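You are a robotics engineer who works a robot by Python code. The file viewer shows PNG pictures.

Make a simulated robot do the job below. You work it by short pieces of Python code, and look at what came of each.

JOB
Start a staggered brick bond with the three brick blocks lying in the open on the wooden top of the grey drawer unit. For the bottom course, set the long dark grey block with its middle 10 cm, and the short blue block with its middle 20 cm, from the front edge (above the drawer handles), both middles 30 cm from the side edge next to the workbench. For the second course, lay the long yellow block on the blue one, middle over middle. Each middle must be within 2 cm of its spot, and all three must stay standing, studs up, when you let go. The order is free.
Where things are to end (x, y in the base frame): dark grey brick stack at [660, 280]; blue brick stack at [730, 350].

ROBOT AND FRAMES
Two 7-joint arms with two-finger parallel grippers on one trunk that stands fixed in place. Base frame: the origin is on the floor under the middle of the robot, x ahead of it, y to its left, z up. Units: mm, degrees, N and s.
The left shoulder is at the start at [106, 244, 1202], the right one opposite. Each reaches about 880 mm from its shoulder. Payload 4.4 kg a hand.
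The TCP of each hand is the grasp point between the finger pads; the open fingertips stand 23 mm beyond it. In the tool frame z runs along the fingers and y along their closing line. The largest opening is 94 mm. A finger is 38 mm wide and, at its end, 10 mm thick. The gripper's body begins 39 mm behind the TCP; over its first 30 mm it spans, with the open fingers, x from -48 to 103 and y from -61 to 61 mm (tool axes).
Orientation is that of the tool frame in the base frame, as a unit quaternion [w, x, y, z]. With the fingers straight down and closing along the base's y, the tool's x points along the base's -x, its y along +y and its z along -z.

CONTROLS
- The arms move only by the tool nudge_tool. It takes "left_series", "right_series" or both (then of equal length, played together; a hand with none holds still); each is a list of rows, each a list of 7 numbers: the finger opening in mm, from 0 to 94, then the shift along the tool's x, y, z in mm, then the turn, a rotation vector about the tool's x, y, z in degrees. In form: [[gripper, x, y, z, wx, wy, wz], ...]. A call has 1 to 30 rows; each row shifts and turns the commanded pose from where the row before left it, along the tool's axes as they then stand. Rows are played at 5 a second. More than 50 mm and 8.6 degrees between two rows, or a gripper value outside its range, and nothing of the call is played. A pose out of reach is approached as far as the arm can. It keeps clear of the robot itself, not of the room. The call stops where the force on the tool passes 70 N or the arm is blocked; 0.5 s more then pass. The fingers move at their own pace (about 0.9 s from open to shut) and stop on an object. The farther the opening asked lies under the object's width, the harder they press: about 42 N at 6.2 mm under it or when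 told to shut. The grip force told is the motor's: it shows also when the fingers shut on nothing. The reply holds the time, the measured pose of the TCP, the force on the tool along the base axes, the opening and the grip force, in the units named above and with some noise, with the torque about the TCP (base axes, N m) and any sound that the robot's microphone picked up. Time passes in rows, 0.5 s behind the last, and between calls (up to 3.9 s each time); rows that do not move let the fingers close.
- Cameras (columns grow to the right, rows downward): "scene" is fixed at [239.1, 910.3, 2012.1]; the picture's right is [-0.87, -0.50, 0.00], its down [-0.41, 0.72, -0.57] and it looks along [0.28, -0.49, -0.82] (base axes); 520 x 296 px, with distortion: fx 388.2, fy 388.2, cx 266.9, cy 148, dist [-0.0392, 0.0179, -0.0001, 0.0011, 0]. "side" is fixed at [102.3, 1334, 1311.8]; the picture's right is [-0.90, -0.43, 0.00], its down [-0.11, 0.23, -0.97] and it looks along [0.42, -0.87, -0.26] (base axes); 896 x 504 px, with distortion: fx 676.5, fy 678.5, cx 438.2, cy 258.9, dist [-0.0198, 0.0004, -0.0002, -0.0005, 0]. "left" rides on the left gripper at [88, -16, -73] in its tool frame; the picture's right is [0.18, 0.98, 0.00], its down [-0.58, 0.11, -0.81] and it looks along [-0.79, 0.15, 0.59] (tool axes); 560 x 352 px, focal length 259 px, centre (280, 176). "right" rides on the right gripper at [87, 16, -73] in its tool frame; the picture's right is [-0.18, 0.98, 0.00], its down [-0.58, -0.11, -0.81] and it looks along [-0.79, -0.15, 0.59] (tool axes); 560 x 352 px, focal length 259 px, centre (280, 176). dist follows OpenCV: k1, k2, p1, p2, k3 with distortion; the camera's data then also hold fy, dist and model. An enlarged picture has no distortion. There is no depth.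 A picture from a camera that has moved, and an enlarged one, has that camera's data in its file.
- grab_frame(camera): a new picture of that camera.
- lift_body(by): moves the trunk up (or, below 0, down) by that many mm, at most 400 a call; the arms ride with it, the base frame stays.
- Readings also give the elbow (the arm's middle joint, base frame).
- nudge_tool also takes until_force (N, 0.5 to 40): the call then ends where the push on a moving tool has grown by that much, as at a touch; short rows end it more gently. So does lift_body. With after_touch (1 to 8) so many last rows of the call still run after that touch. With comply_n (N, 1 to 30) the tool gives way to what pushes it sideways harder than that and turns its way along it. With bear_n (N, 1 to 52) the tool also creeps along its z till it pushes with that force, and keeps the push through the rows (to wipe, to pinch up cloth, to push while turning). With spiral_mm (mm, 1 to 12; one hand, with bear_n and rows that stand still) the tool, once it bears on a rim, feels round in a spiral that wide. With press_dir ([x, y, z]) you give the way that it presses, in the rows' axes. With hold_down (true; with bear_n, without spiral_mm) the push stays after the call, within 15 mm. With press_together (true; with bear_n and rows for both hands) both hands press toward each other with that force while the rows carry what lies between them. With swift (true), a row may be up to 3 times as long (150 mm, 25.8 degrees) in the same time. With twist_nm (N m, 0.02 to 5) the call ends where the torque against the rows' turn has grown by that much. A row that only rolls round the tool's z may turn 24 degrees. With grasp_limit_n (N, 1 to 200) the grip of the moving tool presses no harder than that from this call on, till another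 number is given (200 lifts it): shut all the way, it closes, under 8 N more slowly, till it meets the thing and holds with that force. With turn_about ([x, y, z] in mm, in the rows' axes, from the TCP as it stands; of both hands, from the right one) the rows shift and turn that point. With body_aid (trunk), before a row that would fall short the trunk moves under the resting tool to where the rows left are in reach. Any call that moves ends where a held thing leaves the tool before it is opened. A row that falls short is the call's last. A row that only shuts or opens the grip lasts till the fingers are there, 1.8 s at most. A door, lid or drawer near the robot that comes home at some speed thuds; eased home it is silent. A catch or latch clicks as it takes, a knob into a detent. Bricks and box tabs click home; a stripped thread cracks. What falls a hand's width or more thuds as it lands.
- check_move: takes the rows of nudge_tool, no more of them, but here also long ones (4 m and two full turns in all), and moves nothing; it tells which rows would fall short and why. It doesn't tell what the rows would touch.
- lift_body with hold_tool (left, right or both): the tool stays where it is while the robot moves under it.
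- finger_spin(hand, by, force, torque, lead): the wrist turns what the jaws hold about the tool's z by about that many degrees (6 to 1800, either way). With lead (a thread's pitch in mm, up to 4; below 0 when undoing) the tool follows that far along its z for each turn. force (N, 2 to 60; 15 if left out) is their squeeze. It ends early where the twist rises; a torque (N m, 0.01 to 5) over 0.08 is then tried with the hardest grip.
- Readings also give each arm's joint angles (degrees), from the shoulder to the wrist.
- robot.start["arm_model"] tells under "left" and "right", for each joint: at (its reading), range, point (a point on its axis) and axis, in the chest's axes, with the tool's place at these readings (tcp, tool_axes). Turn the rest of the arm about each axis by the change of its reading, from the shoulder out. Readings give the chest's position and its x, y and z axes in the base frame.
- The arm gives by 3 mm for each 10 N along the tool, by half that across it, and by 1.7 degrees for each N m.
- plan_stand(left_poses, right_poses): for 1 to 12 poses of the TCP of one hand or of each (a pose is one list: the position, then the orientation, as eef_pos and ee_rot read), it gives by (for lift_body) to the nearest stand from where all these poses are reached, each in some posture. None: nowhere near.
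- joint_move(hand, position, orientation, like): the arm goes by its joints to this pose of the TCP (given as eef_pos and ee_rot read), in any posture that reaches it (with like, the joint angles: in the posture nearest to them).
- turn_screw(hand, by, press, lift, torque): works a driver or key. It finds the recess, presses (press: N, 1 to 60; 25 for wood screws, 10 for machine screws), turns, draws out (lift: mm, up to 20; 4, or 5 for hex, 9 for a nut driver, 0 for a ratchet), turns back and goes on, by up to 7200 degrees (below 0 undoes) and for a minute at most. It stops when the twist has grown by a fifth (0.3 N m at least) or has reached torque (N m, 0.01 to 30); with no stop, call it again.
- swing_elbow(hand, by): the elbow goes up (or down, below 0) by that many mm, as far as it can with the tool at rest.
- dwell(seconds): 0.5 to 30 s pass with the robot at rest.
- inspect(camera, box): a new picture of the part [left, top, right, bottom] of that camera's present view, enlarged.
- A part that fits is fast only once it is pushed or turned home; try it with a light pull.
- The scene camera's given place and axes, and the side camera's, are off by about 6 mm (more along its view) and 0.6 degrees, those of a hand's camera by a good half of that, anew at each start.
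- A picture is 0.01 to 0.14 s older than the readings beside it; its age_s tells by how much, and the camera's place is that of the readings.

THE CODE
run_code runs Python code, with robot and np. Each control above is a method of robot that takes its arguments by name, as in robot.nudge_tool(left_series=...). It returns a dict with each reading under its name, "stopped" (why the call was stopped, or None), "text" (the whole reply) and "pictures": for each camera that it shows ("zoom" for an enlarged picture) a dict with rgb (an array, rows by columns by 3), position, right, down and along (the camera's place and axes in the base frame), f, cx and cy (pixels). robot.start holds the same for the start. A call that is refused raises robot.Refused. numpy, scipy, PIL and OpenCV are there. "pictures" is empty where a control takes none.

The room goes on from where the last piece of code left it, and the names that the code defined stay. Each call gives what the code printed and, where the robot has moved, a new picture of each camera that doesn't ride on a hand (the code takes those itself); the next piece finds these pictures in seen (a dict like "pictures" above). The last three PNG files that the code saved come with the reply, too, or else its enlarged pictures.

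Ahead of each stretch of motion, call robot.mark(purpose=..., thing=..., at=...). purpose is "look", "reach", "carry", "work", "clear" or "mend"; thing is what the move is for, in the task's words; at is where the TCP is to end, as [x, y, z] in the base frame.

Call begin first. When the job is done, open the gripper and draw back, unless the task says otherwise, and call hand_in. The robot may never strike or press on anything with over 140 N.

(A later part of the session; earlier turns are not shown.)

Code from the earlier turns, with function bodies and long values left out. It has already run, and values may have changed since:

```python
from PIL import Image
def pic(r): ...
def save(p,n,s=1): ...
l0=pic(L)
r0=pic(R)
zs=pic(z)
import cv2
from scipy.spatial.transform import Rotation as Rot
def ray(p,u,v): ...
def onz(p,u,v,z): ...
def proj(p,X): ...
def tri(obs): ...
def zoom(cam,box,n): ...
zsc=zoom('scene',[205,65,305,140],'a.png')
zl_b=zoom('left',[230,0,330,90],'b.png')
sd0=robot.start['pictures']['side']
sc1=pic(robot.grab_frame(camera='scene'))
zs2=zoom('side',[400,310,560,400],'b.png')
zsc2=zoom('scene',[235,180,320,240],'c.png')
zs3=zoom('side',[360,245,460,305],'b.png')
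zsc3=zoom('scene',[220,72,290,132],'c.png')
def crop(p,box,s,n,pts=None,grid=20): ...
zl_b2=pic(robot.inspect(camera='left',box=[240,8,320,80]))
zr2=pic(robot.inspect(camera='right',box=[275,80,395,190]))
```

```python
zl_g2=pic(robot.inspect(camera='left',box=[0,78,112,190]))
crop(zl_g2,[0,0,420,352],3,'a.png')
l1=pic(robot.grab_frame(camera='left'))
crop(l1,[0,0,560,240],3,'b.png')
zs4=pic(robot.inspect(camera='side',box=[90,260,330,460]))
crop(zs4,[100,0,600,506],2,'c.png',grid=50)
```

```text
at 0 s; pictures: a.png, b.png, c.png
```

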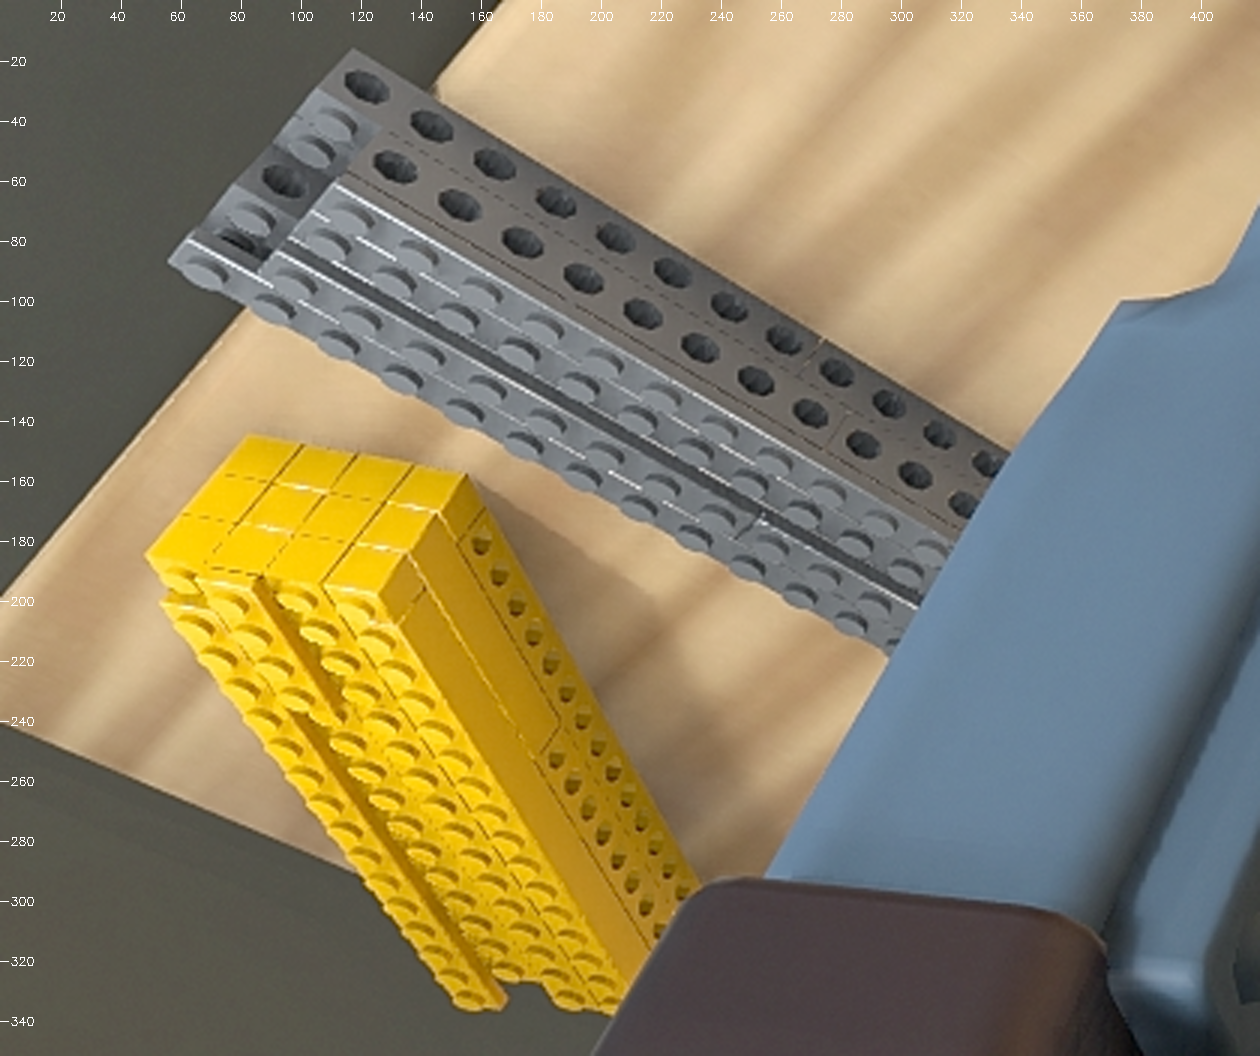

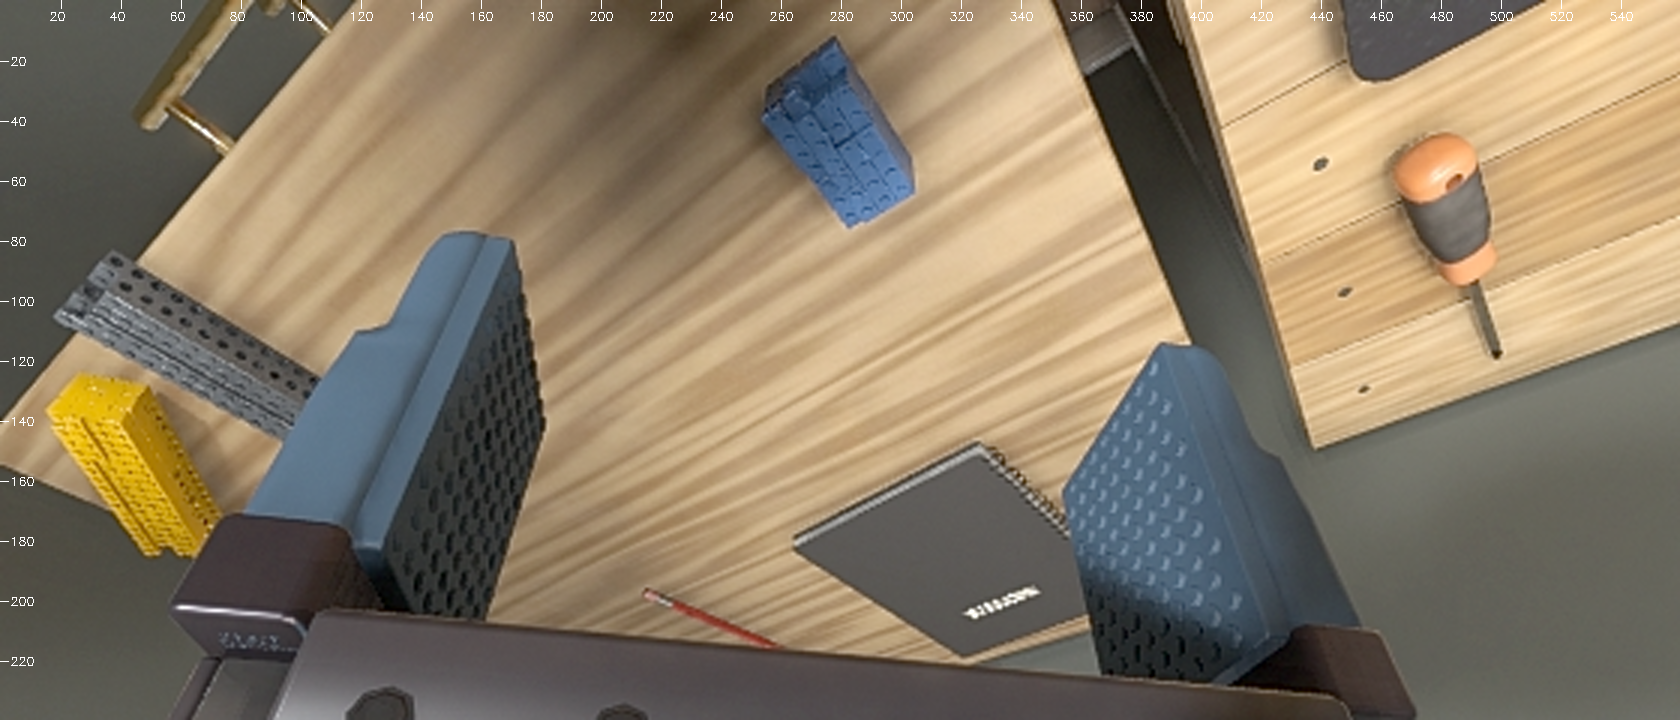

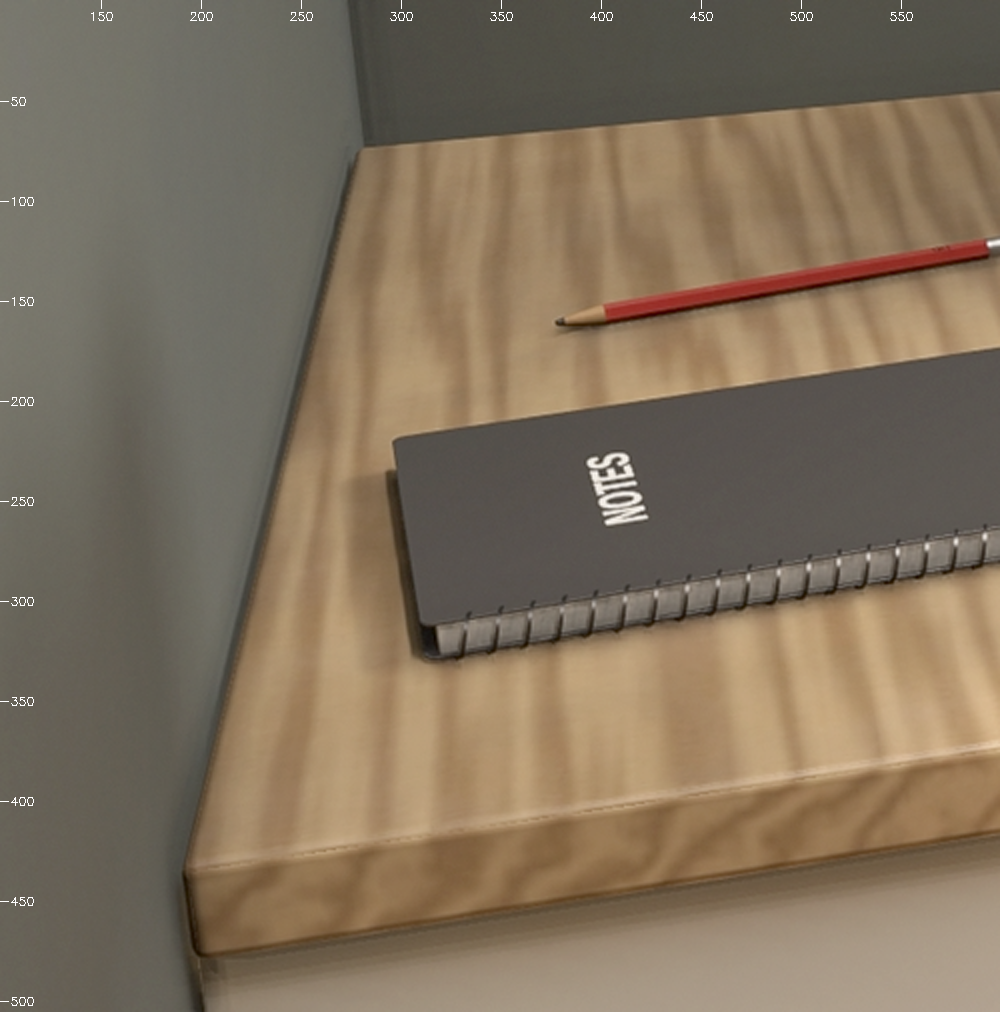

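```python
from scipy.optimize import least_squares
def st(i,j,h): return (8*i-4,8*j-4,h+1.7)
OBS=[];EDG=[]
def add(cam,p,off,s,obj,lst,sig=1.0):
    for m,(X,Y) in lst: OBS.append((cam,p,obj,np.array(m,float),np.array([off[0]+(X+.5)/s-.5,off[1]+(Y+.5)/s-.5]),sig))
def adde(cam,p,off,s,lst,sig=1.5):
    for e,(X,Y) in lst: EDG.append((cam,p,e,np.array([off[0]+(X+.5)/s-.5,off[1]+(Y+.5)/s-.5]),sig))
H=25.6
add('left',zl_b2,(130,0),3,'blue',[(st(1,1,H),(756,821)),(st(4,1,H),(592,573)),(st(1,3,H),(586,929)),(st(6,3,H),(294,520)),(st(7,4,H),(141,489)),(st(5,4,H),(271,665)),(st(7,1,9.6),(410,196)),((56,0,0),(424,54)),((56,32,0),(91,305))])
add('side',zs2,(60,130),4,'blue',[(st(1,1,H),(243,314)),(st(4,1,H),(578,270)),(st(1,3,H),(171,229)),(st(6,3,H),(720,155)),(st(7,4,H),(789,97)),(st(5,4,H),(573,124)),(st(7,1,9.6),(907,440)),((0,0,0),(210,703)),((56,0,0),(977,594)),((0,32,0),(70,538))])
add('scene',zsc2,(110,50),8,'blue',[(st(1,1,H),(242,541)),(st(4,1,H),(536,468)),(st(1,3,H),(193,367)),(st(6,3,H),(678,245)),(st(7,4,H),(750,136)),(st(5,4,H),(555,182)),(st(7,1,9.6),(827,488)),((0,0,0),(220,741)),((56,0,0),(885,574))])
add('side',zs3,(80,80),2,'grey',[(st(1,1,22.4),(410,553)),(st(15,1,22.4),(1319,462)),(st(1,4,H),(354,469)),(st(16,4,H),(1314,376)),((0,0,0),(390,758)),((128,0,0),(1422,651)),((0,32,0),(319,681))])
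add('scene',zsc3,(130,15),4,'grey',[(st(1,1,22.4),(268,950)),(st(15,1,22.4),(862,822)),(st(1,4,H),(237,839)),(st(16,4,H),(868,708)),((0,0,0),(262,1046))])
add('right',zr2,(80,0),3,'grey',[(st(15,1,22.4),(885,188)),(st(16,4,H),(747,280)),((128,0,0),(829,58)),((128,32,0),(693,187)),(st(6,4,H),(1051,473))])
add('left',zl_g2,(0,0),3,'grey',[(st(15,1,22.4),(350,221)),(st(16,4,H),(205,274)),((128,0,0),(353,48)),(st(5,1,22.4),(929,554)),(st(5,4,H),(849,625))])
Y=28.8
add('side',zs3,(80,80),2,'yellow',[(st(1,1,Y),(81,123)),(st(16,1,Y),(855,258)),(st(1,4,32),(191,60)),(st(15,4,32),(906,178)),((0,0,0),(46,349)),((128,0,Y),(864,280)),((128,32,Y),(1003,221))])
add('scene',zsc3,(130,15),4,'yellow',[(st(1,1,Y),(82,233)),(st(16,1,Y),(582,503)),(st(1,4,32),(158,146)),(st(15,4,32),(624,397)),((128,0,0),(591,626)),((128,32,0),(686,526)),((0,0,0),(68,333))])
add('right',zr2,(80,0),3,'yellow',[(st(16,1,Y),(667,587)),(st(1,1,Y),(614,948)),(st(1,4,32),(511,964)),(st(15,4,32),(542,636)),((128,0,0),(667,464)),((128,32,0),(508,473))])
add('left',zl_g2,(0,0),3,'yellow',[(st(16,1,Y),(356,608)),(st(15,4,32),(192,627)),(st(1,4,32),(472,1002)),((128,0,0),(467,474)),((128,32,0),(247,436)),((128,32,Y),(146,555))])
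adde('left',l1,(0,0),3,[('F',(330,36)),('F',(140,257)),('F',(0,416)),('N',(1058,10)),('N',(1190,340)),('X',(0,465)),('X',(105,511))])
adde('right',zr2,(80,0),3,[('X',(104,796)),('X',(700,1052)),('F',(372,538)),('F',(900,40))],2.5)
adde('scene',zsc3,(130,15),4,[('X',(0,161)),('X',(560,52)),('F',(578,70)),('F',(803,705))])
adde('scene',sc1,(0,0),3,[('X',(329,323)),('B',(329,323)),('N',(356,785)),('B',(356,785))],3)
adde('scene',zsc2,(0,0),1,[('N',(400,177)),('F',(402,176)),('N',(2,277))],2)
adde('side',zs4,(100,0),2,[('X',(360,149)),('B',(360,149)),('N',(187,868)),('B',(187,868)),('X',(1000,91)),('N',(1000,745))],3)
adde('side',zs2,(0,0),1,[('F',(360,0)),('F',(740,320)),('N',(0,440)),('N',(745,331))],3)
adde('side',zs3,(80,80),2,[('X',(0,252)),('F',(1340,665)),('F',(1480,785))],3)
CAMS=['scene','side','left','right']; LEN={'blue':56,'grey':128,'yellow':128}
def corr(p,c):
    M=np.stack([p['right'],p['down'],p['along']],1).astype(float)
    u,_,vt=np.linalg.svd(M);M=u@vt
    M2=M@Rot.from_rotvec(np.radians(c[:3])).as_matrix()
    q=dict(p);q['position']=np.array(p['position'])+M@c[3:6];q['right'],q['down'],q['along']=M2.T
    return q
def blk(obj,pose,z,m,s=1):
    t=np.radians(pose[2]);m=np.atleast_2d(m)
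    a=(m[:,0]-LEN[obj]/2)*s;b=(m[:,1]-16)*s
    return np.stack([pose[0]-a*np.cos(t)+b*np.sin(t),pose[1]-a*np.sin(t)-b*np.cos(t),z+m[:,2]*s],1)
def unpack(x):
    C={c:x[6*i:6*i+6] for i,c in enumerate(CAMS)}
    P={o:x[24+3*i:27+3*i] for i,o in enumerate(['blue','grey','yellow'])}
    return C,P,x[33],x[34],x[35:40]
def res(x):
    C,P,z,s,T=unpack(x);r=[]
    for cam,p,obj,m,uv,sig in OBS: r+=list((proj(corr(p,C[cam]),blk(obj,P[obj],z,m,s))[0]-uv)/sig)
    t=np.radians(T[2]);d=np.array([np.cos(t),np.sin(t)]);w=np.array([np.sin(t),-np.cos(t)])
    for cam,p,e,uv,sig in EDG:
        X=onz(corr(p,C[cam]),*uv,z)[:2]-T[:2]
        r.append({'F':X@d,'B':X@d-T[3],'N':X@w,'X':X@w-T[4]}[e]/sig)
    for c in CAMS:
        k=1 if c in('scene','side') else .55
        r+=list(C[c][:3]/(.45*k))+list(C[c][3:]/(np.array([4,4,7])*k))
    r.append((s-1)/.02)
    return np.array(r)
x0=np.r_[np.zeros(24),525,445,35,715,160,40,810,50,-15,890,1,380,415,45,600,600]
sol=least_squares(res,x0,loss='soft_l1',x_scale='jac')
C,P,zt,s,T=unpack(sol.x)
np.set_printoptions(precision=2,suppress=True)
print(C,P,zt,s,T,sep='\n'); print(np.sqrt(np.mean(sol.fun**2)),np.abs(sol.fun).max())
print(np.sqrt(np.diag(np.linalg.inv(sol.jac.T@sol.jac)))[24:])
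t=np.radians(T[2]);d=np.array([np.cos(t),np.sin(t)]);w=np.array([np.sin(t),-np.cos(t)])
print(T[:2]+300*w+100*d,T[:2]+300*w+200*d)
print(sol.fun[2*len(OBS):2*len(OBS)+len(EDG)])
```

```text
{'scene': array([-0.48, -0.11,  0.02, -0.9 ,  0.96, -9.97]), 'side': array([ 0.16, -0.1 , -0.1 ,  1.79, -2.63,  5.03]), 'left': array([ 0.16,  0.08,  0.13,  0.3 , -0.06, -0.76]), 'right': array([ 0.24, -0.11,  0.15, -0.04, -0.45,  5.03])}
{'blue': array([529.01, 454.82,  45.1 ]), 'grey': array([700.35, 176.21,  44.76]), 'yellow': array([794.25,  93.85,  -5.69])}
897.3834104217018
0.9949180561481192
[377.76 422.69  44.89 579.67 616.55]
0.694451955827017 2.5695937480860493
[2.7  1.92 0.23 3.57 2.21 0.24 4.08 2.55 0.2  3.05 0.01 2.67 2.27 0.21
 3.91 4.01]
[660.32 280.7 ] [731.17 351.27]
[-0.14 -0.46 -1.52 -0.67 -0.41  0.31  1.58  0.12 -0.46 -0.03 -0.66  0.01
 -0.3   0.37  0.31 -0.39  0.01  2.46 -0.19  0.46  0.28  1.04 -0.36  0.28
 -0.23 -0.09 -0.15 -0.02  0.54  0.26 -0.04 -0.54 -0.62  0.6   0.65]
at 0 s; pictures: none, as the robot has not moved
```

```python
def Ryaw(psi): return Rot.from_euler('z',psi,degrees=True)*Rot.from_matrix(np.diag([-1.,1,-1]))
def quat(R): q=R.as_quat(); return [float(q[3]),float(q[0]),float(q[1]),float(q[2])]
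def Rq(q): return Rot.from_quat([q[1],q[2],q[3],q[0]])
poses=[[529,455,925]+quat(Ryaw(45)),[731,351,925]+quat(Ryaw(45)),[700,176,925]+quat(Ryaw(45)),[660,280,925]+quat(Ryaw(45)),[794,94,925]+quat(Ryaw(-5.7)),[794,94,1000]+quat(Ryaw(-5.7)),[731,351,1020]+quat(Ryaw(45))]
print(robot.plan_stand(left_poses=poses))
for p in poses: print(p[:3],robot.plan_stand(left_poses=[p])['text'])
def rows_between(p0,R0,wps):
    rows=[];p=np.array(p0,float);R=R0
    for g,p1,R1 in wps:
        rows.append([float(g)]+[float(v) for v in R.inv().apply(np.array(p1,float)-p)]+[float(v) for v in np.degrees((R.inv()*R1).as_rotvec())])
        p=np.array(p1,float);R=R1
    return rows
S=robot.start
wps=[(60,[529,455,1000],Ryaw(45)),(60,[529,455,925],Ryaw(45)),(60,[731,351,980],Ryaw(45)),(60,[731,351,925],Ryaw(45)),(60,[700,176,925],Ryaw(45)),(60,[660,280,925],Ryaw(45)),(60,[794,94,990],Ryaw(-5.7)),(60,[794,94,925],Ryaw(-5.7)),(60,[731,351,990],Ryaw(45))]
print(robot.check_move(left_series=rows_between(S['left_eef_pos'],Rq(S['left_ee_rot']),wps))['text'])
```

```text
{'stopped': None, 'text': 'by: -200.0', 'by': -200.0, 'pictures': {}}
[529, 455, 925] by: 0.0
[731, 351, 925] by: -100.0
[700, 176, 925] by: -100.0
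[660, 280, 925] by: 0.0
[794, 94, 925] by: -200.0
[794, 94, 1000] by: -200.0
[731, 351, 1020] by: -100.0
every row is in reach
at 0 s; pictures: scene, side
```

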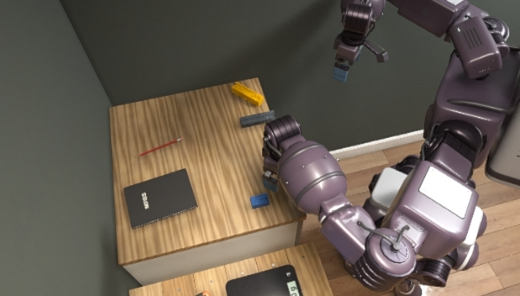

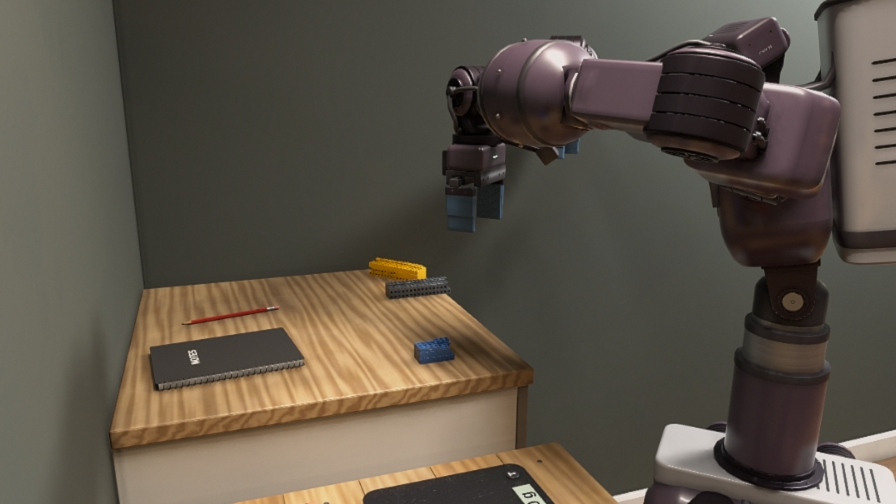

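```python
from scipy.spatial.transform import Slerp
state=dict(robot.start)
def show(r):
    global state
    state=r
    R=Rq(r['left_ee_rot']);x=-R.apply([1,0,0]);z=R.apply([0,0,1])
    print('t',r['time_s'],'stop',r['stopped'],'pos',r['left_eef_pos'],'yaw %.1f'%np.degrees(np.arctan2(x[1],x[0])),'z',np.round(z,3).tolist(),'F',r['left_contact_force'],'T',r['left_torque'],'w',r['left_width'],'gf',r['left_gripper_force'])
    for ln in r['text'].split('\n'):
        if not ln.startswith(('left_','right_','time_s','chest','trunk')): print('  ',ln)
def path(pts,psi,g,n,g0=None,rot=(0,1),gr=(0,1),round_=0):
    """smooth rows from the present pose through pts (corners rounded)"""
    p0=np.array(state['left_eef_pos'],float);R0=Rq(state['left_ee_rot']);R1=Ryaw(psi)
    Pn=np.array([p0]+[np.array(p,float) for p in pts])
    for _ in range(4 if len(Pn)>2 else 0):
        Q=[Pn[0]]
        for i in range(1,len(Pn)-1):
            a,b,c=Pn[i-1],Pn[i],Pn[i+1]
            for o in (a,c):
                L=np.linalg.norm(o-b);Q.append(b+(o-b)/L*min(L*.25,round_ or 1e9))
        Pn=np.array(Q+[Pn[-1]])
    sl=np.r_[0,np.cumsum(np.linalg.norm(np.diff(Pn,axis=0),axis=1))]
    if g0 is None: g0=g
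    S_=Slerp([0,1],Rot.concatenate([R0,R1]));w=[]
    for k in range(1,n+1):
        u=k/n;e=.5-.5*np.cos(np.pi*u);e=.8*e+.2*u
        p=[np.interp(e*sl[-1],sl,Pn[:,i]) for i in range(3)]
        er=np.clip((e-rot[0])/(rot[1]-rot[0]),0,1)
        w.append((g,p,S_(er)))
    rows=rows_between(p0,R0,w)
    a=np.array(rows);ms=np.linalg.norm(a[:,1:4],axis=1).max();mr=np.linalg.norm(a[:,4:],axis=1).max()
    assert ms<50 and mr<8.6,(ms,mr)
    return rows
robot.mark(purpose='reach',thing='short blue block',at=[529,455,925])
show(robot.nudge_tool(left_series=path([[529,455,1130]],45,70,9)))
show(robot.lift_body(by=-150))
print(state['text'])
l2=pic(robot.grab_frame(camera='left'))
cb=[(0,0,0),(56,0,0),(56,32,0),(0,32,0),st(1,1,H),st(7,4,H),st(7,1,9.6),st(1,3,H)]
crop(l2,[0,0,560,352],2,'a.png',pts=proj(corr(l2,C['left']),blk('blue',P['blue'],zt,np.array(cb),s)))
```

```text
t 2.3 stop None pos [529.8, 453.5, 1131.6] yaw 44.6 z [-0.001, 0.002, -1.0] F [-0.3, -0.5, -0.8] T [0.02, 0.01, 0.0] w 69.9 gf 0.1
   left joints allow a turn about the tool's z of: [240.0, -90.0]
t 5.2 stop the arm was blocked (no touch is felt); the commanded pose is now the measured one pos [532.6, 452.2, 1000.4] yaw 44.8 z [-0.028, 0.004, -1.0] F [0.7, -0.2, -0.5] T [0.03, -0.03, -0.02] w 69.9 gf 0.1
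   the right forearm leant on something, up to 41 N
   stops so far: 1
   stopped: the arm was blocked (no touch is felt); the commanded pose is now the measured one
   the right hand was carried 10.0 mm aside
time_s: 5.2
left_eef_pos: [532.6, 452.2, 1000.4]
left_ee_rot: [-0.012, -0.381, 0.925, 0.007]
left_contact_force: [0.7, -0.2, -0.5]
left_torque: [0.03, -0.03, -0.02]
left_width: 69.9
left_gripper_force: 0.1
left_joint angles: [13.5, 90.8, 31.7, 119.7, 97.0, -103.9, 79.2]
left_elbow: [240.8, 616.5, 1082.8]
right_eef_pos: [453.5, 56.9, 1072.7]
right_ee_rot: [-0.007, -0.001, 1.0, 0.001]
right_contact_force: [0.0, 1.0, -0.3]
right_torque: [0.02, 0.02, 0.01]
right_width: 93.9
right_gripper_force: 0.0
right_joint angles: [116.3, 29.4, -49.8, 122.4, -77.3, 111.4, -59.7]
right_elbow: [590.1, -232.8, 1099.4]
the right forearm leant on something, up to 41 N
trunk travel left (down, up): [-104.0, 284.0]
chest position: [162.6, -0.1, 1095.9]
chest axes: [[0.8596, 0.0001, -0.5109], [0.0, 1.0, 0.0003], [0.5109, -0.0003, 0.8596]]
stops so far: 1
stopped: the arm was blocked (no touch is felt); the commanded pose is now the measured one
the right hand was carried 10.0 mm aside
at 5 s; pictures: scene, side, a.png
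```

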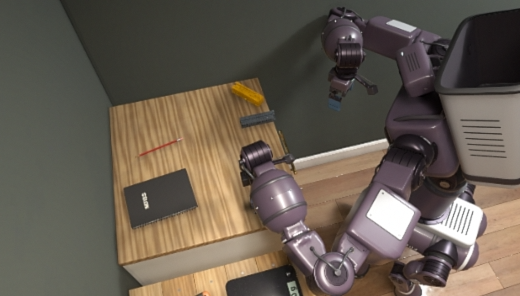

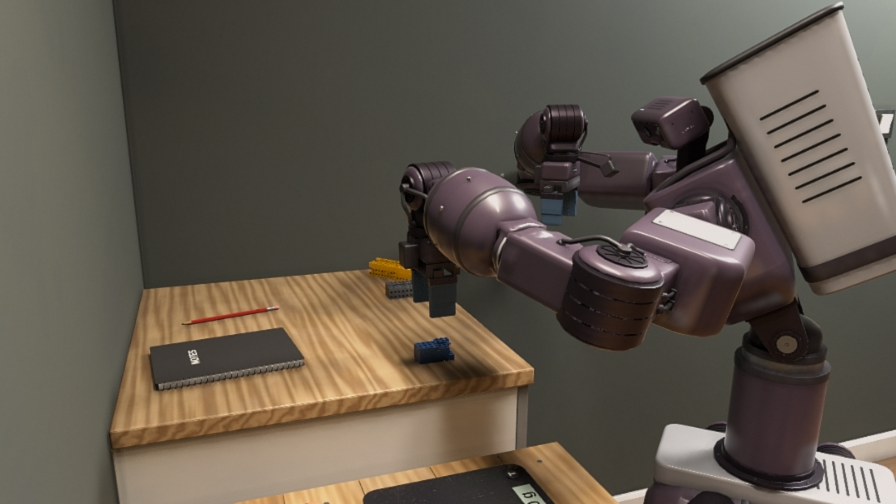

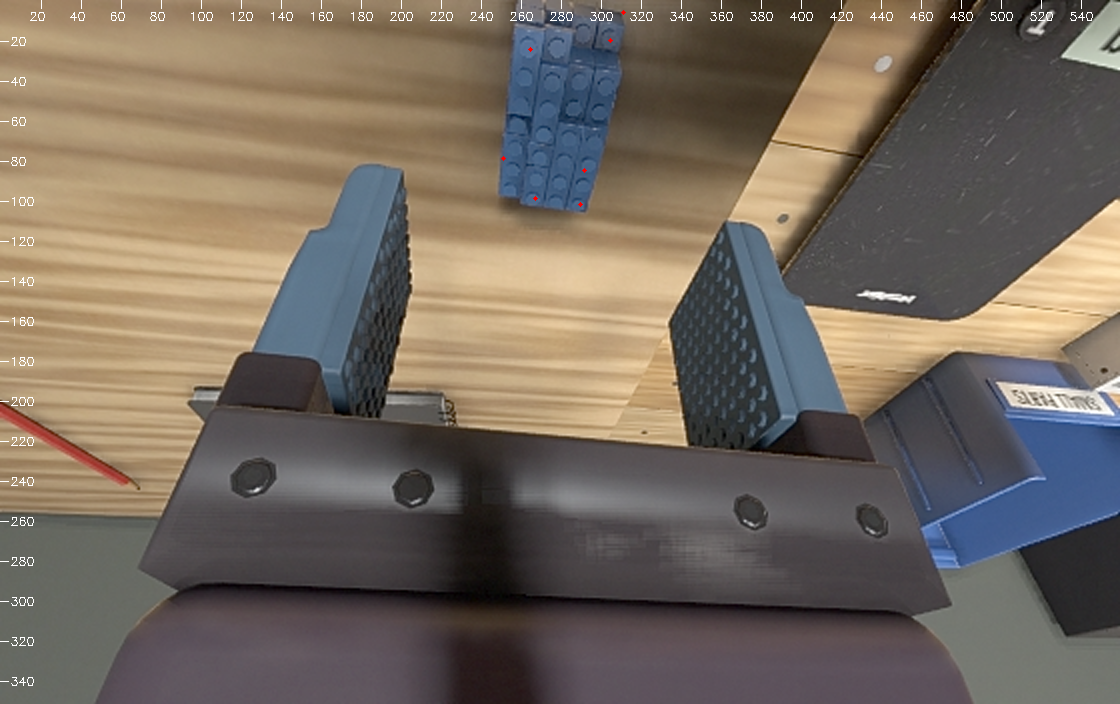

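```python
zoom('scene',[290,0,430,120],'a.png')
zoom('side',[480,70,720,250],'b.png')
for e in ([490.7,-282.4],[590.1,-232.8]): print('elbow along the front edge',(np.array(e)-T[:2])@w)
```

```text
a.png (295, 520, 3) 943.8 31.8 363.4
b.png (506, 896, 3) 1894.9 -7.5 530.2
elbow along the front edge 579.2736024493742
elbow along the front edge 614.2766237938449
at 5 s; pictures: a.png, b.png
```

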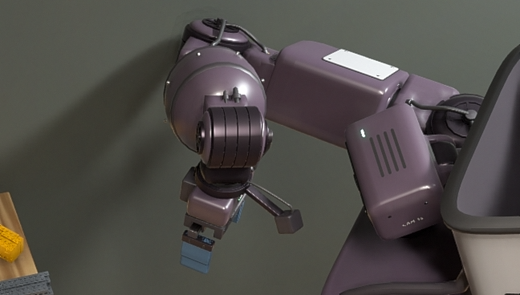

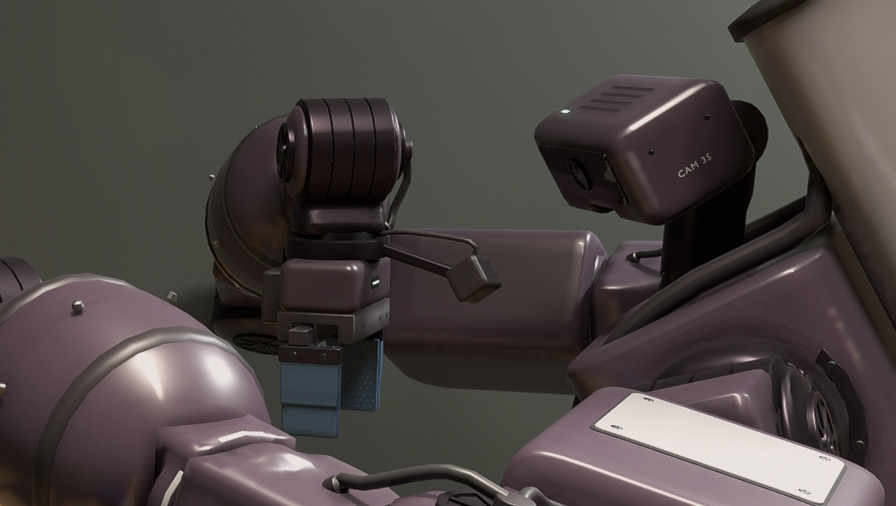

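```python
robot.mark(purpose='mend',thing='right elbow off the wall',at=[532,452,1000])
show(robot.lift_body(by=85,hold_tool='left'))
def body(): print('   Relbow',state['right_elbow'],'w %.0f'%((np.array(state['right_elbow'][:2])-T[:2])@w),'Rhand',state['right_eef_pos'],'Lelbow',state['left_elbow'],'trunk',state['trunk travel left (down, up)'],'chest',state['chest position'],state['left_joint angles'])
body()
l3=pic(robot.grab_frame(camera='left'))
crop(l3,[200,0,360,130],6,'a.png',pts=proj(corr(l3,C['left']),blk('blue',P['blue'],zt,np.array(cb),s)))
wps=[(60,[529,455,925],Ryaw(45)),(60,[731,351,980],Ryaw(45)),(60,[731,351,925],Ryaw(45)),(60,[700,176,925],Ryaw(45)),(60,[660,280,925],Ryaw(45)),(60,[794,94,990],Ryaw(-5.7)),(60,[794,94,925],Ryaw(-5.7)),(60,[731,351,990],Ryaw(45))]
print(robot.check_move(left_series=rows_between(state['left_eef_pos'],Rq(state['left_ee_rot']),wps))['text'])
```

```text
t 8.3 stop None pos [531.3, 453.4, 1001.0] yaw 44.8 z [-0.032, -0.0, -0.999] F [-0.5, -0.4, 0.3] T [0.02, -0.01, 0.02] w 69.9 gf 0.0
   stops so far: 1
   Relbow [516.2, -266.3, 1210.1] w 586 Rhand [451.9, 55.9, 1158.6] Lelbow [229.4, 603.9, 1147.8] trunk [-189.0, 199.0] chest [95.1, -1.0, 1179.1] [31.8, 85.6, -14.4, 110.8, 87.6, -94.4, 76.1]
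every row is in reach
at 8 s; pictures: scene, side, a.png
```

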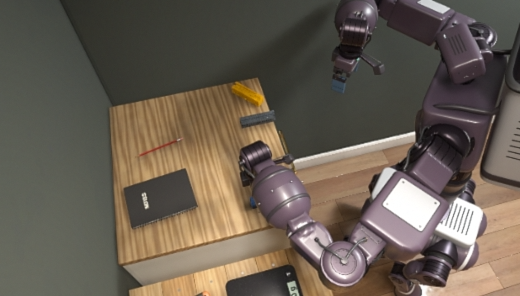

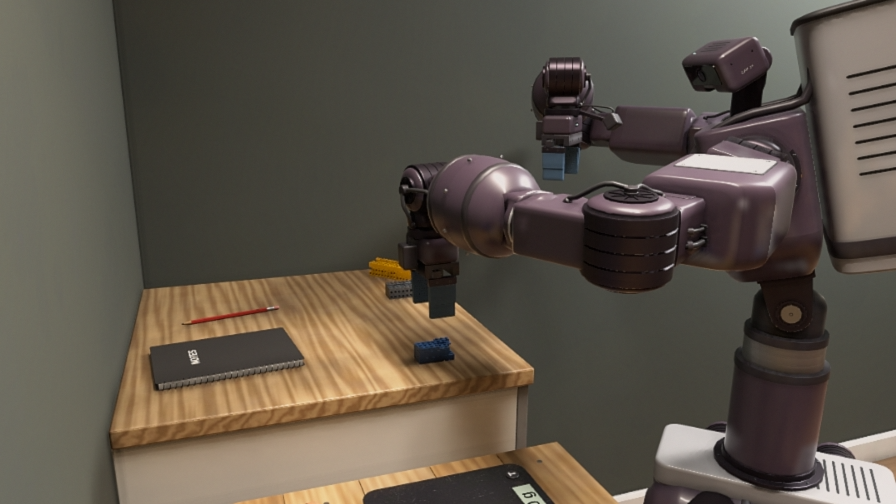

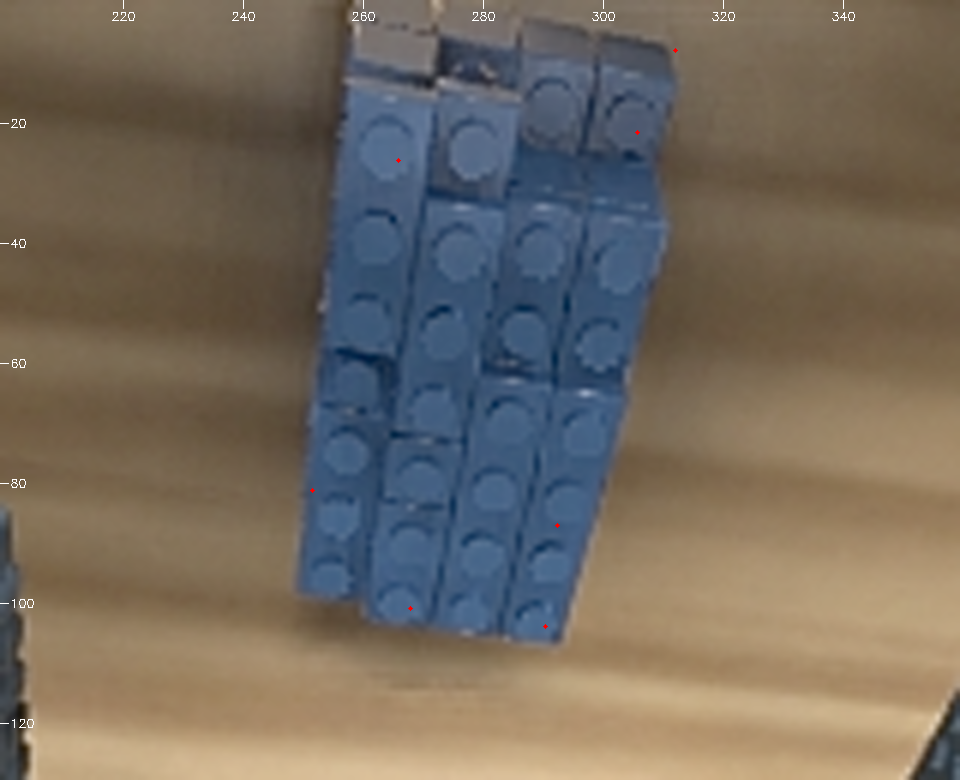

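```python
add('left',l3,(200,0),6,'blue',[(st(7,4,H),(386,151)),(st(7,1,9.6),(632,121)),(st(1,3,H),(399,605)),(st(1,1,H),(535,619)),(st(6,3,H),(462,255)),(st(4,1,H),(585,433)),(st(5,4,H),(365,322))],0.8)
sol=least_squares(res,sol.x,loss='soft_l1',x_scale='jac');C,P,zt,s,T=unpack(sol.x);print(C,P,zt,s,T,sep='\n')
t=np.radians(T[2]);d=np.array([np.cos(t),np.sin(t)]);w=np.array([np.sin(t),-np.cos(t)])
print(T[:2]+300*w+100*d,T[:2]+300*w+200*d)
gb=[P['blue'][0],P['blue'][1],zt+23+5]
robot.mark(purpose='reach',thing='short blue block',at=[float(v) for v in gb])
show(robot.nudge_tool(left_series=path([gb],P['blue'][2],70,6)));body()
l4=pic(robot.grab_frame(camera='left'))
crop(l4,[130,0,430,240],3,'a.png',pts=proj(corr(l4,C['left']),blk('blue',P['blue'],zt,np.array(cb),s)))
z5=zoom('side',[370,290,520,380],'b.png')
```

```text
{'scene': array([-0.46, -0.14,  0.02, -1.26,  0.78, -8.64]), 'side': array([ 0.16, -0.12, -0.09,  0.91, -2.41,  6.07]), 'left': array([ 0.15,  0.07,  0.11, -0.19,  0.21,  0.91]), 'right': array([ 0.21, -0.11,  0.16, -0.02, -0.19,  6.68])}
{'blue': array([530.53, 454.47,  45.1 ]), 'grey': array([701.94, 175.93,  44.77]), 'yellow': array([795.88,  93.57,  -5.68])}
896.8544131889931
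0.9949023752790418
[379.36 422.32  44.9  579.65 616.6 ]
[661.94 280.39] [732.78 350.97]
t 9.7 stop None pos [531.2, 455.5, 924.8] yaw 45.3 z [0.0, 0.004, -1.0] F [0.0, 0.5, -0.8] T [0.01, 0.02, -0.03] w 69.9 gf 0.1
   left joints allow a turn about the tool's z of: [240.0, -100.0]
   stops so far: 1
   Relbow [517.8, -266.3, 1209.4] w 586 Rhand [452.2, 55.9, 1158.1] Lelbow [217.2, 602.3, 1108.7] trunk [-189.0, 199.0] chest [95.5, -0.9, 1179.1] [27.1, 81.0, -18.1, 110.0, 79.1, -87.1, 75.8]
b.png (506, 896, 3) 3805.6 409.4 -174.6
at 10 s; pictures: scene, side, a.png, b.png
```

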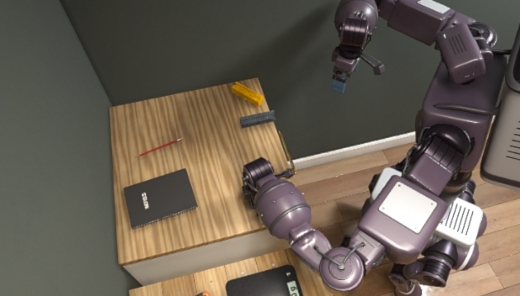

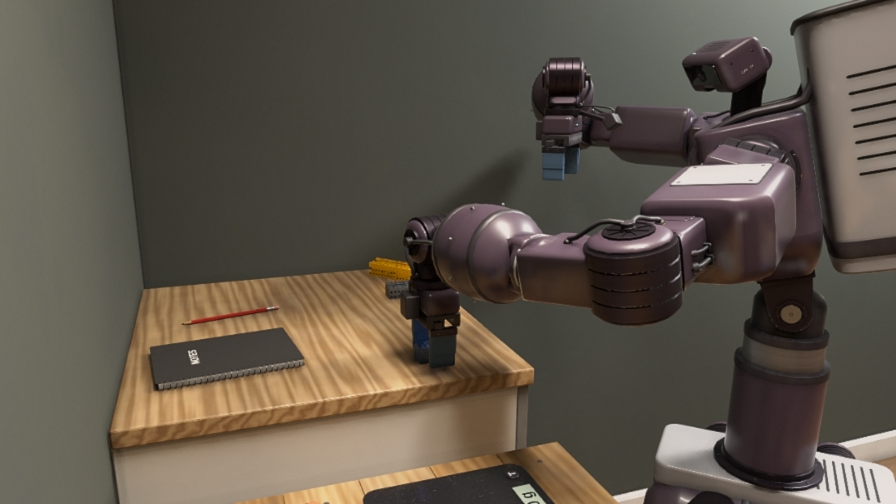

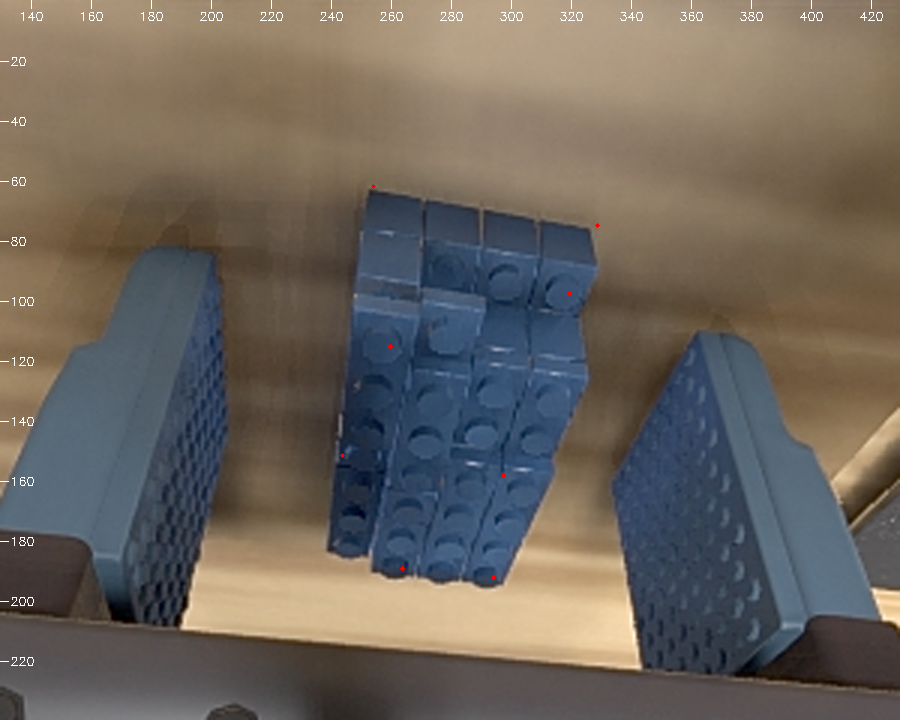

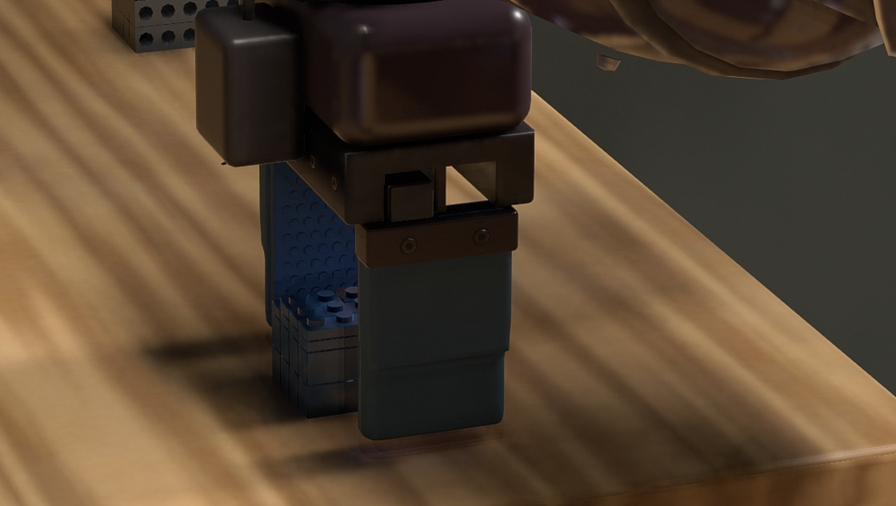

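```python
show(robot.nudge_tool(left_series=[[0,0,0,0,0,0,0]],grasp_limit_n=20))
zg=state['left_eef_pos'][2]
SB=np.array([731.5,350.8]);SG=np.array([660.8,280.2]);PSI=44.9
if 27<state['left_width']<34:
    p=state['left_eef_pos']
    robot.mark(purpose='carry',thing='short blue block',at=[731.5,350.8,float(zg)])
    show(robot.nudge_tool(left_series=path([[p[0],p[1],zg+45],[*SB,zg+45],[*SB,zg+6]],PSI,0,13,round_=30)));body()
l5=pic(robot.grab_frame(camera='left'))
crop(l5,[0,0,560,240],2,'a.png')
z5=zoom('side',[270,270,420,360],'b.png')
```

```text
t 12.8 stop None pos [532.5, 456.3, 925.8] yaw 45.3 z [0.002, -0.004, -1.0] F [0.5, -0.9, -0.2] T [-0.01, 0.02, 0.01] w 31.4 gf 20.7
   left joints allow a turn about the tool's z of: [240.0, -100.0]
   stops so far: 1
t 15.8 stop None pos [732.7, 349.4, 929.6] yaw 44.8 z [0.003, 0.003, -1.0] F [0.4, -0.3, -0.5] T [0.0, -0.01, -0.03] w 31.1 gf 20.1
   left joints allow a turn about the tool's z of: [240.0, -110.0]
   stops so far: 1
   Relbow [517.8, -266.3, 1209.4] w 586 Rhand [452.9, 56.9, 1156.7] Lelbow [409.1, 470.1, 1054.4] trunk [-189.0, 199.0] chest [97.1, 0.5, 1179.3] [63.9, 53.1, -35.5, 74.9, 66.3, -97.7, 70.3]
b.png (506, 896, 3) 3805.6 972.7 -62.5
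at 16 s; pictures: scene, side, a.png, b.png
```

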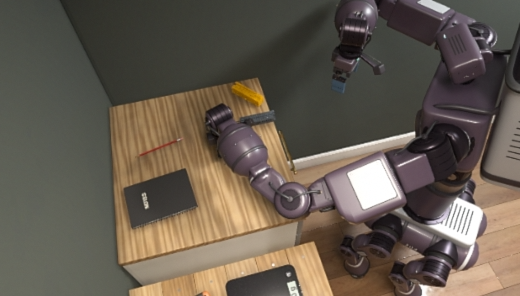

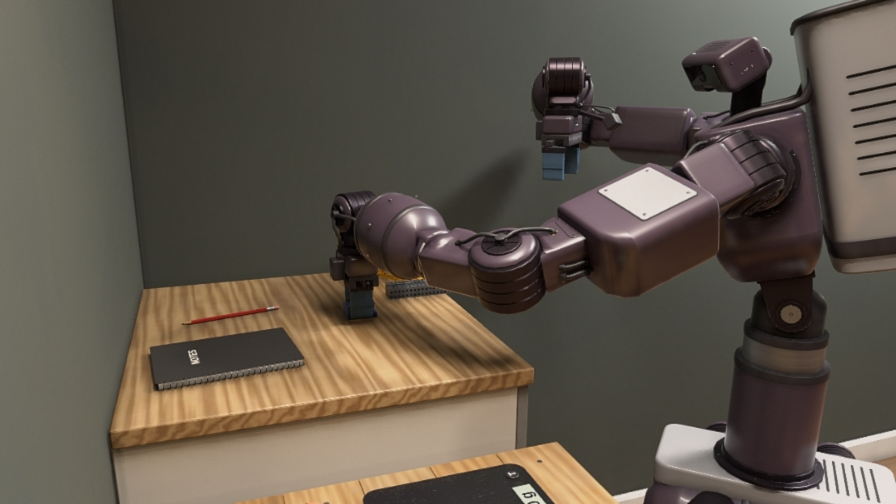

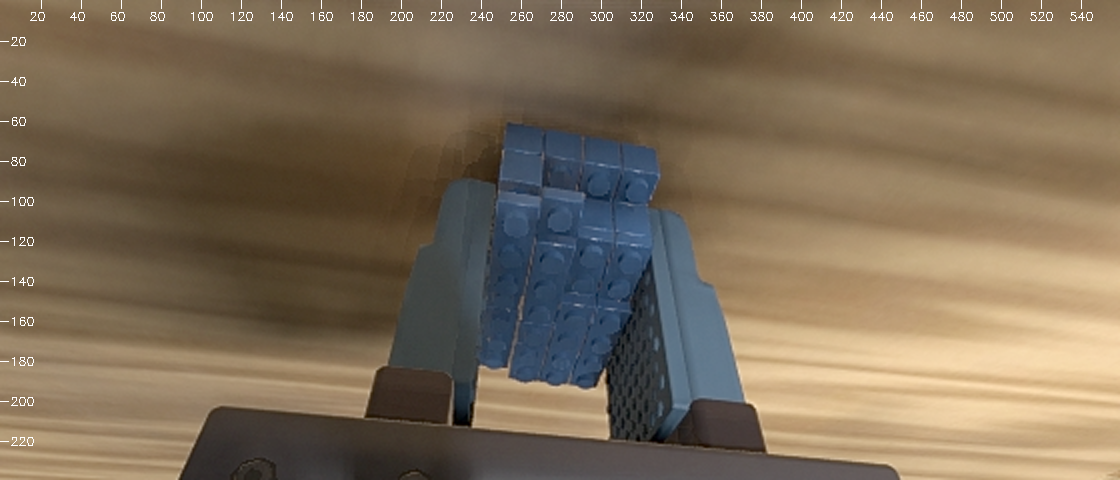

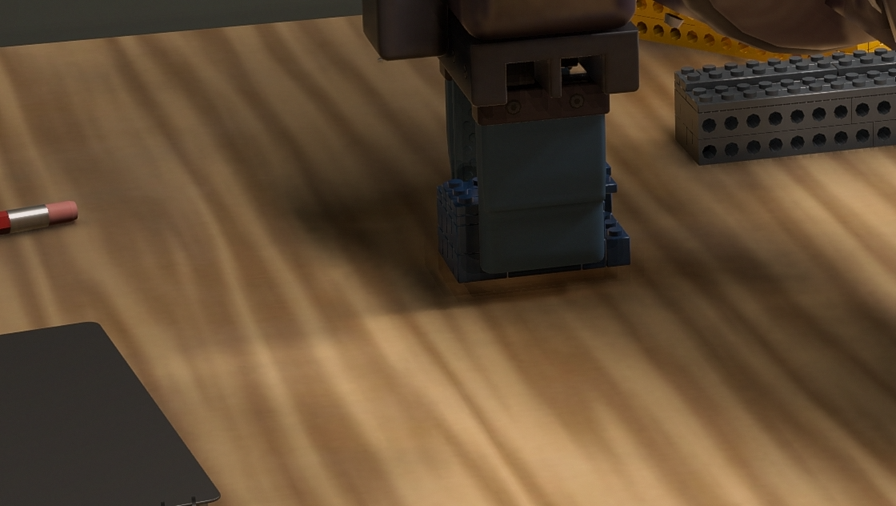

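```python
def lower(xy,dz,psi,n,force=3):
    p0=np.array(state['left_eef_pos'],float);R0=Rq(state['left_ee_rot'])
    wp=[(0,[xy[0],xy[1],p0[2]-dz*k/n],R0) for k in range(1,n+1)]
    return robot.nudge_tool(left_series=rows_between(p0,R0,wp),until_force=force)
show(lower(SB,9,PSI,5))
z5=zoom('side',[270,270,420,360],'b.png')
```

```text
t 17.2 stop stopped in row 5 (left hand): the force on the tool changed by as much as was asked; the commanded pose now lies on the row's line, as far along as the tool got pos [730.5, 349.6, 926.3] yaw 44.9 z [0.002, 0.001, -1.0] F [-0.2, 0.3, -0.8] T [-0.02, 0.02, 0.0] w 31.1 gf 20.4
   left joints allow a turn about the tool's z of: [240.0, -110.0]
   stops so far: 1
   stopped in row 5 (left hand): the force on the tool changed by as much as was asked; the commanded pose now lies on the row's line, as far along as the tool got
b.png (506, 896, 3) 3805.6 972.7 -62.5
at 17 s; pictures: scene, side, b.png
```

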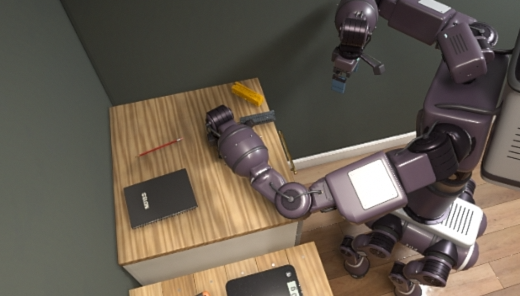

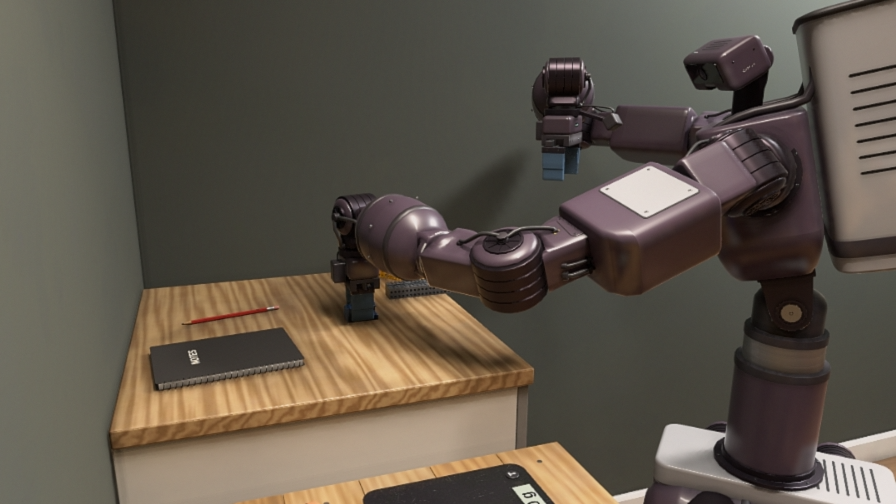

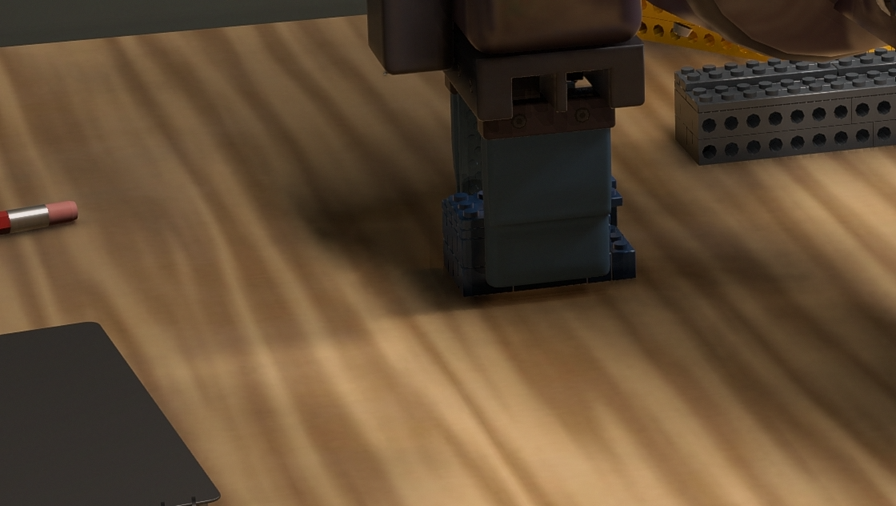

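```python
p=state['left_eef_pos']
robot.mark(purpose='clear',thing='short blue block',at=[p[0],p[1],975])
show(robot.nudge_tool(left_series=[[60,0,0,0,0,0,0]]))
g=P['grey']
robot.mark(purpose='reach',thing='long dark grey block',at=[float(g[0]),float(g[1]),925])
p=state['left_eef_pos']
show(robot.nudge_tool(left_series=path([[p[0],p[1],990],[g[0],g[1],990],[g[0],g[1],968]],g[2],60,12,round_=25)));body()
l6=pic(robot.grab_frame(camera='left'))
cg=np.array([(0,0,0),(128,0,0),(128,32,0),(0,32,0),st(1,1,22.4),st(15,1,22.4),st(1,4,H),st(16,4,H),st(8,4,H)])
cy=np.array([(0,0,0),(128,0,0),(128,32,0),st(1,1,Y),st(16,1,Y),st(1,4,32),st(15,4,32)])
cc=corr(l6,C['left'])
crop(l6,[0,0,560,240],3,'a.png',pts=np.r_[proj(cc,blk('grey',P['grey'],zt,cg,s)),proj(cc,blk('yellow',P['yellow'],zt,cy,s))])
z6=pic(robot.inspect(camera='side',box=[290,270,440,360]))
crop(z6,[250,120,650,360],3,'b.png',pts=proj(corr(z6,C['side']),blk('blue',[*SB,PSI],zt,np.array(cb),s)))
```

```text
t 18.0 stop None pos [730.5, 349.6, 926.3] yaw 44.9 z [0.003, 0.003, -1.0] F [0.0, -0.5, 0.2] T [0.02, 0.01, 0.0] w 60.4 gf 0.0
   left joints allow a turn about the tool's z of: [240.0, -110.0]
   stops so far: 1
t 20.7 stop None pos [701.1, 177.0, 967.5] yaw 44.6 z [-0.002, 0.004, -1.0] F [0.0, 0.8, 0.5] T [0.03, -0.04, -0.02] w 60.4 gf 0.1
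   left joints allow a turn about the tool's z of: [260.0, -80.0]
   stops so far: 1
   Relbow [518.7, -266.2, 1206.1] w 586 Rhand [453.0, 56.8, 1156.6] Lelbow [452.7, 411.0, 1070.7] trunk [-187.0, 201.0] chest [95.4, -0.1, 1178.7] [73.0, 45.2, -45.1, 86.4, 70.3, -101.8, 93.2]
at 21 s; pictures: scene, side, a.png, b.png
```

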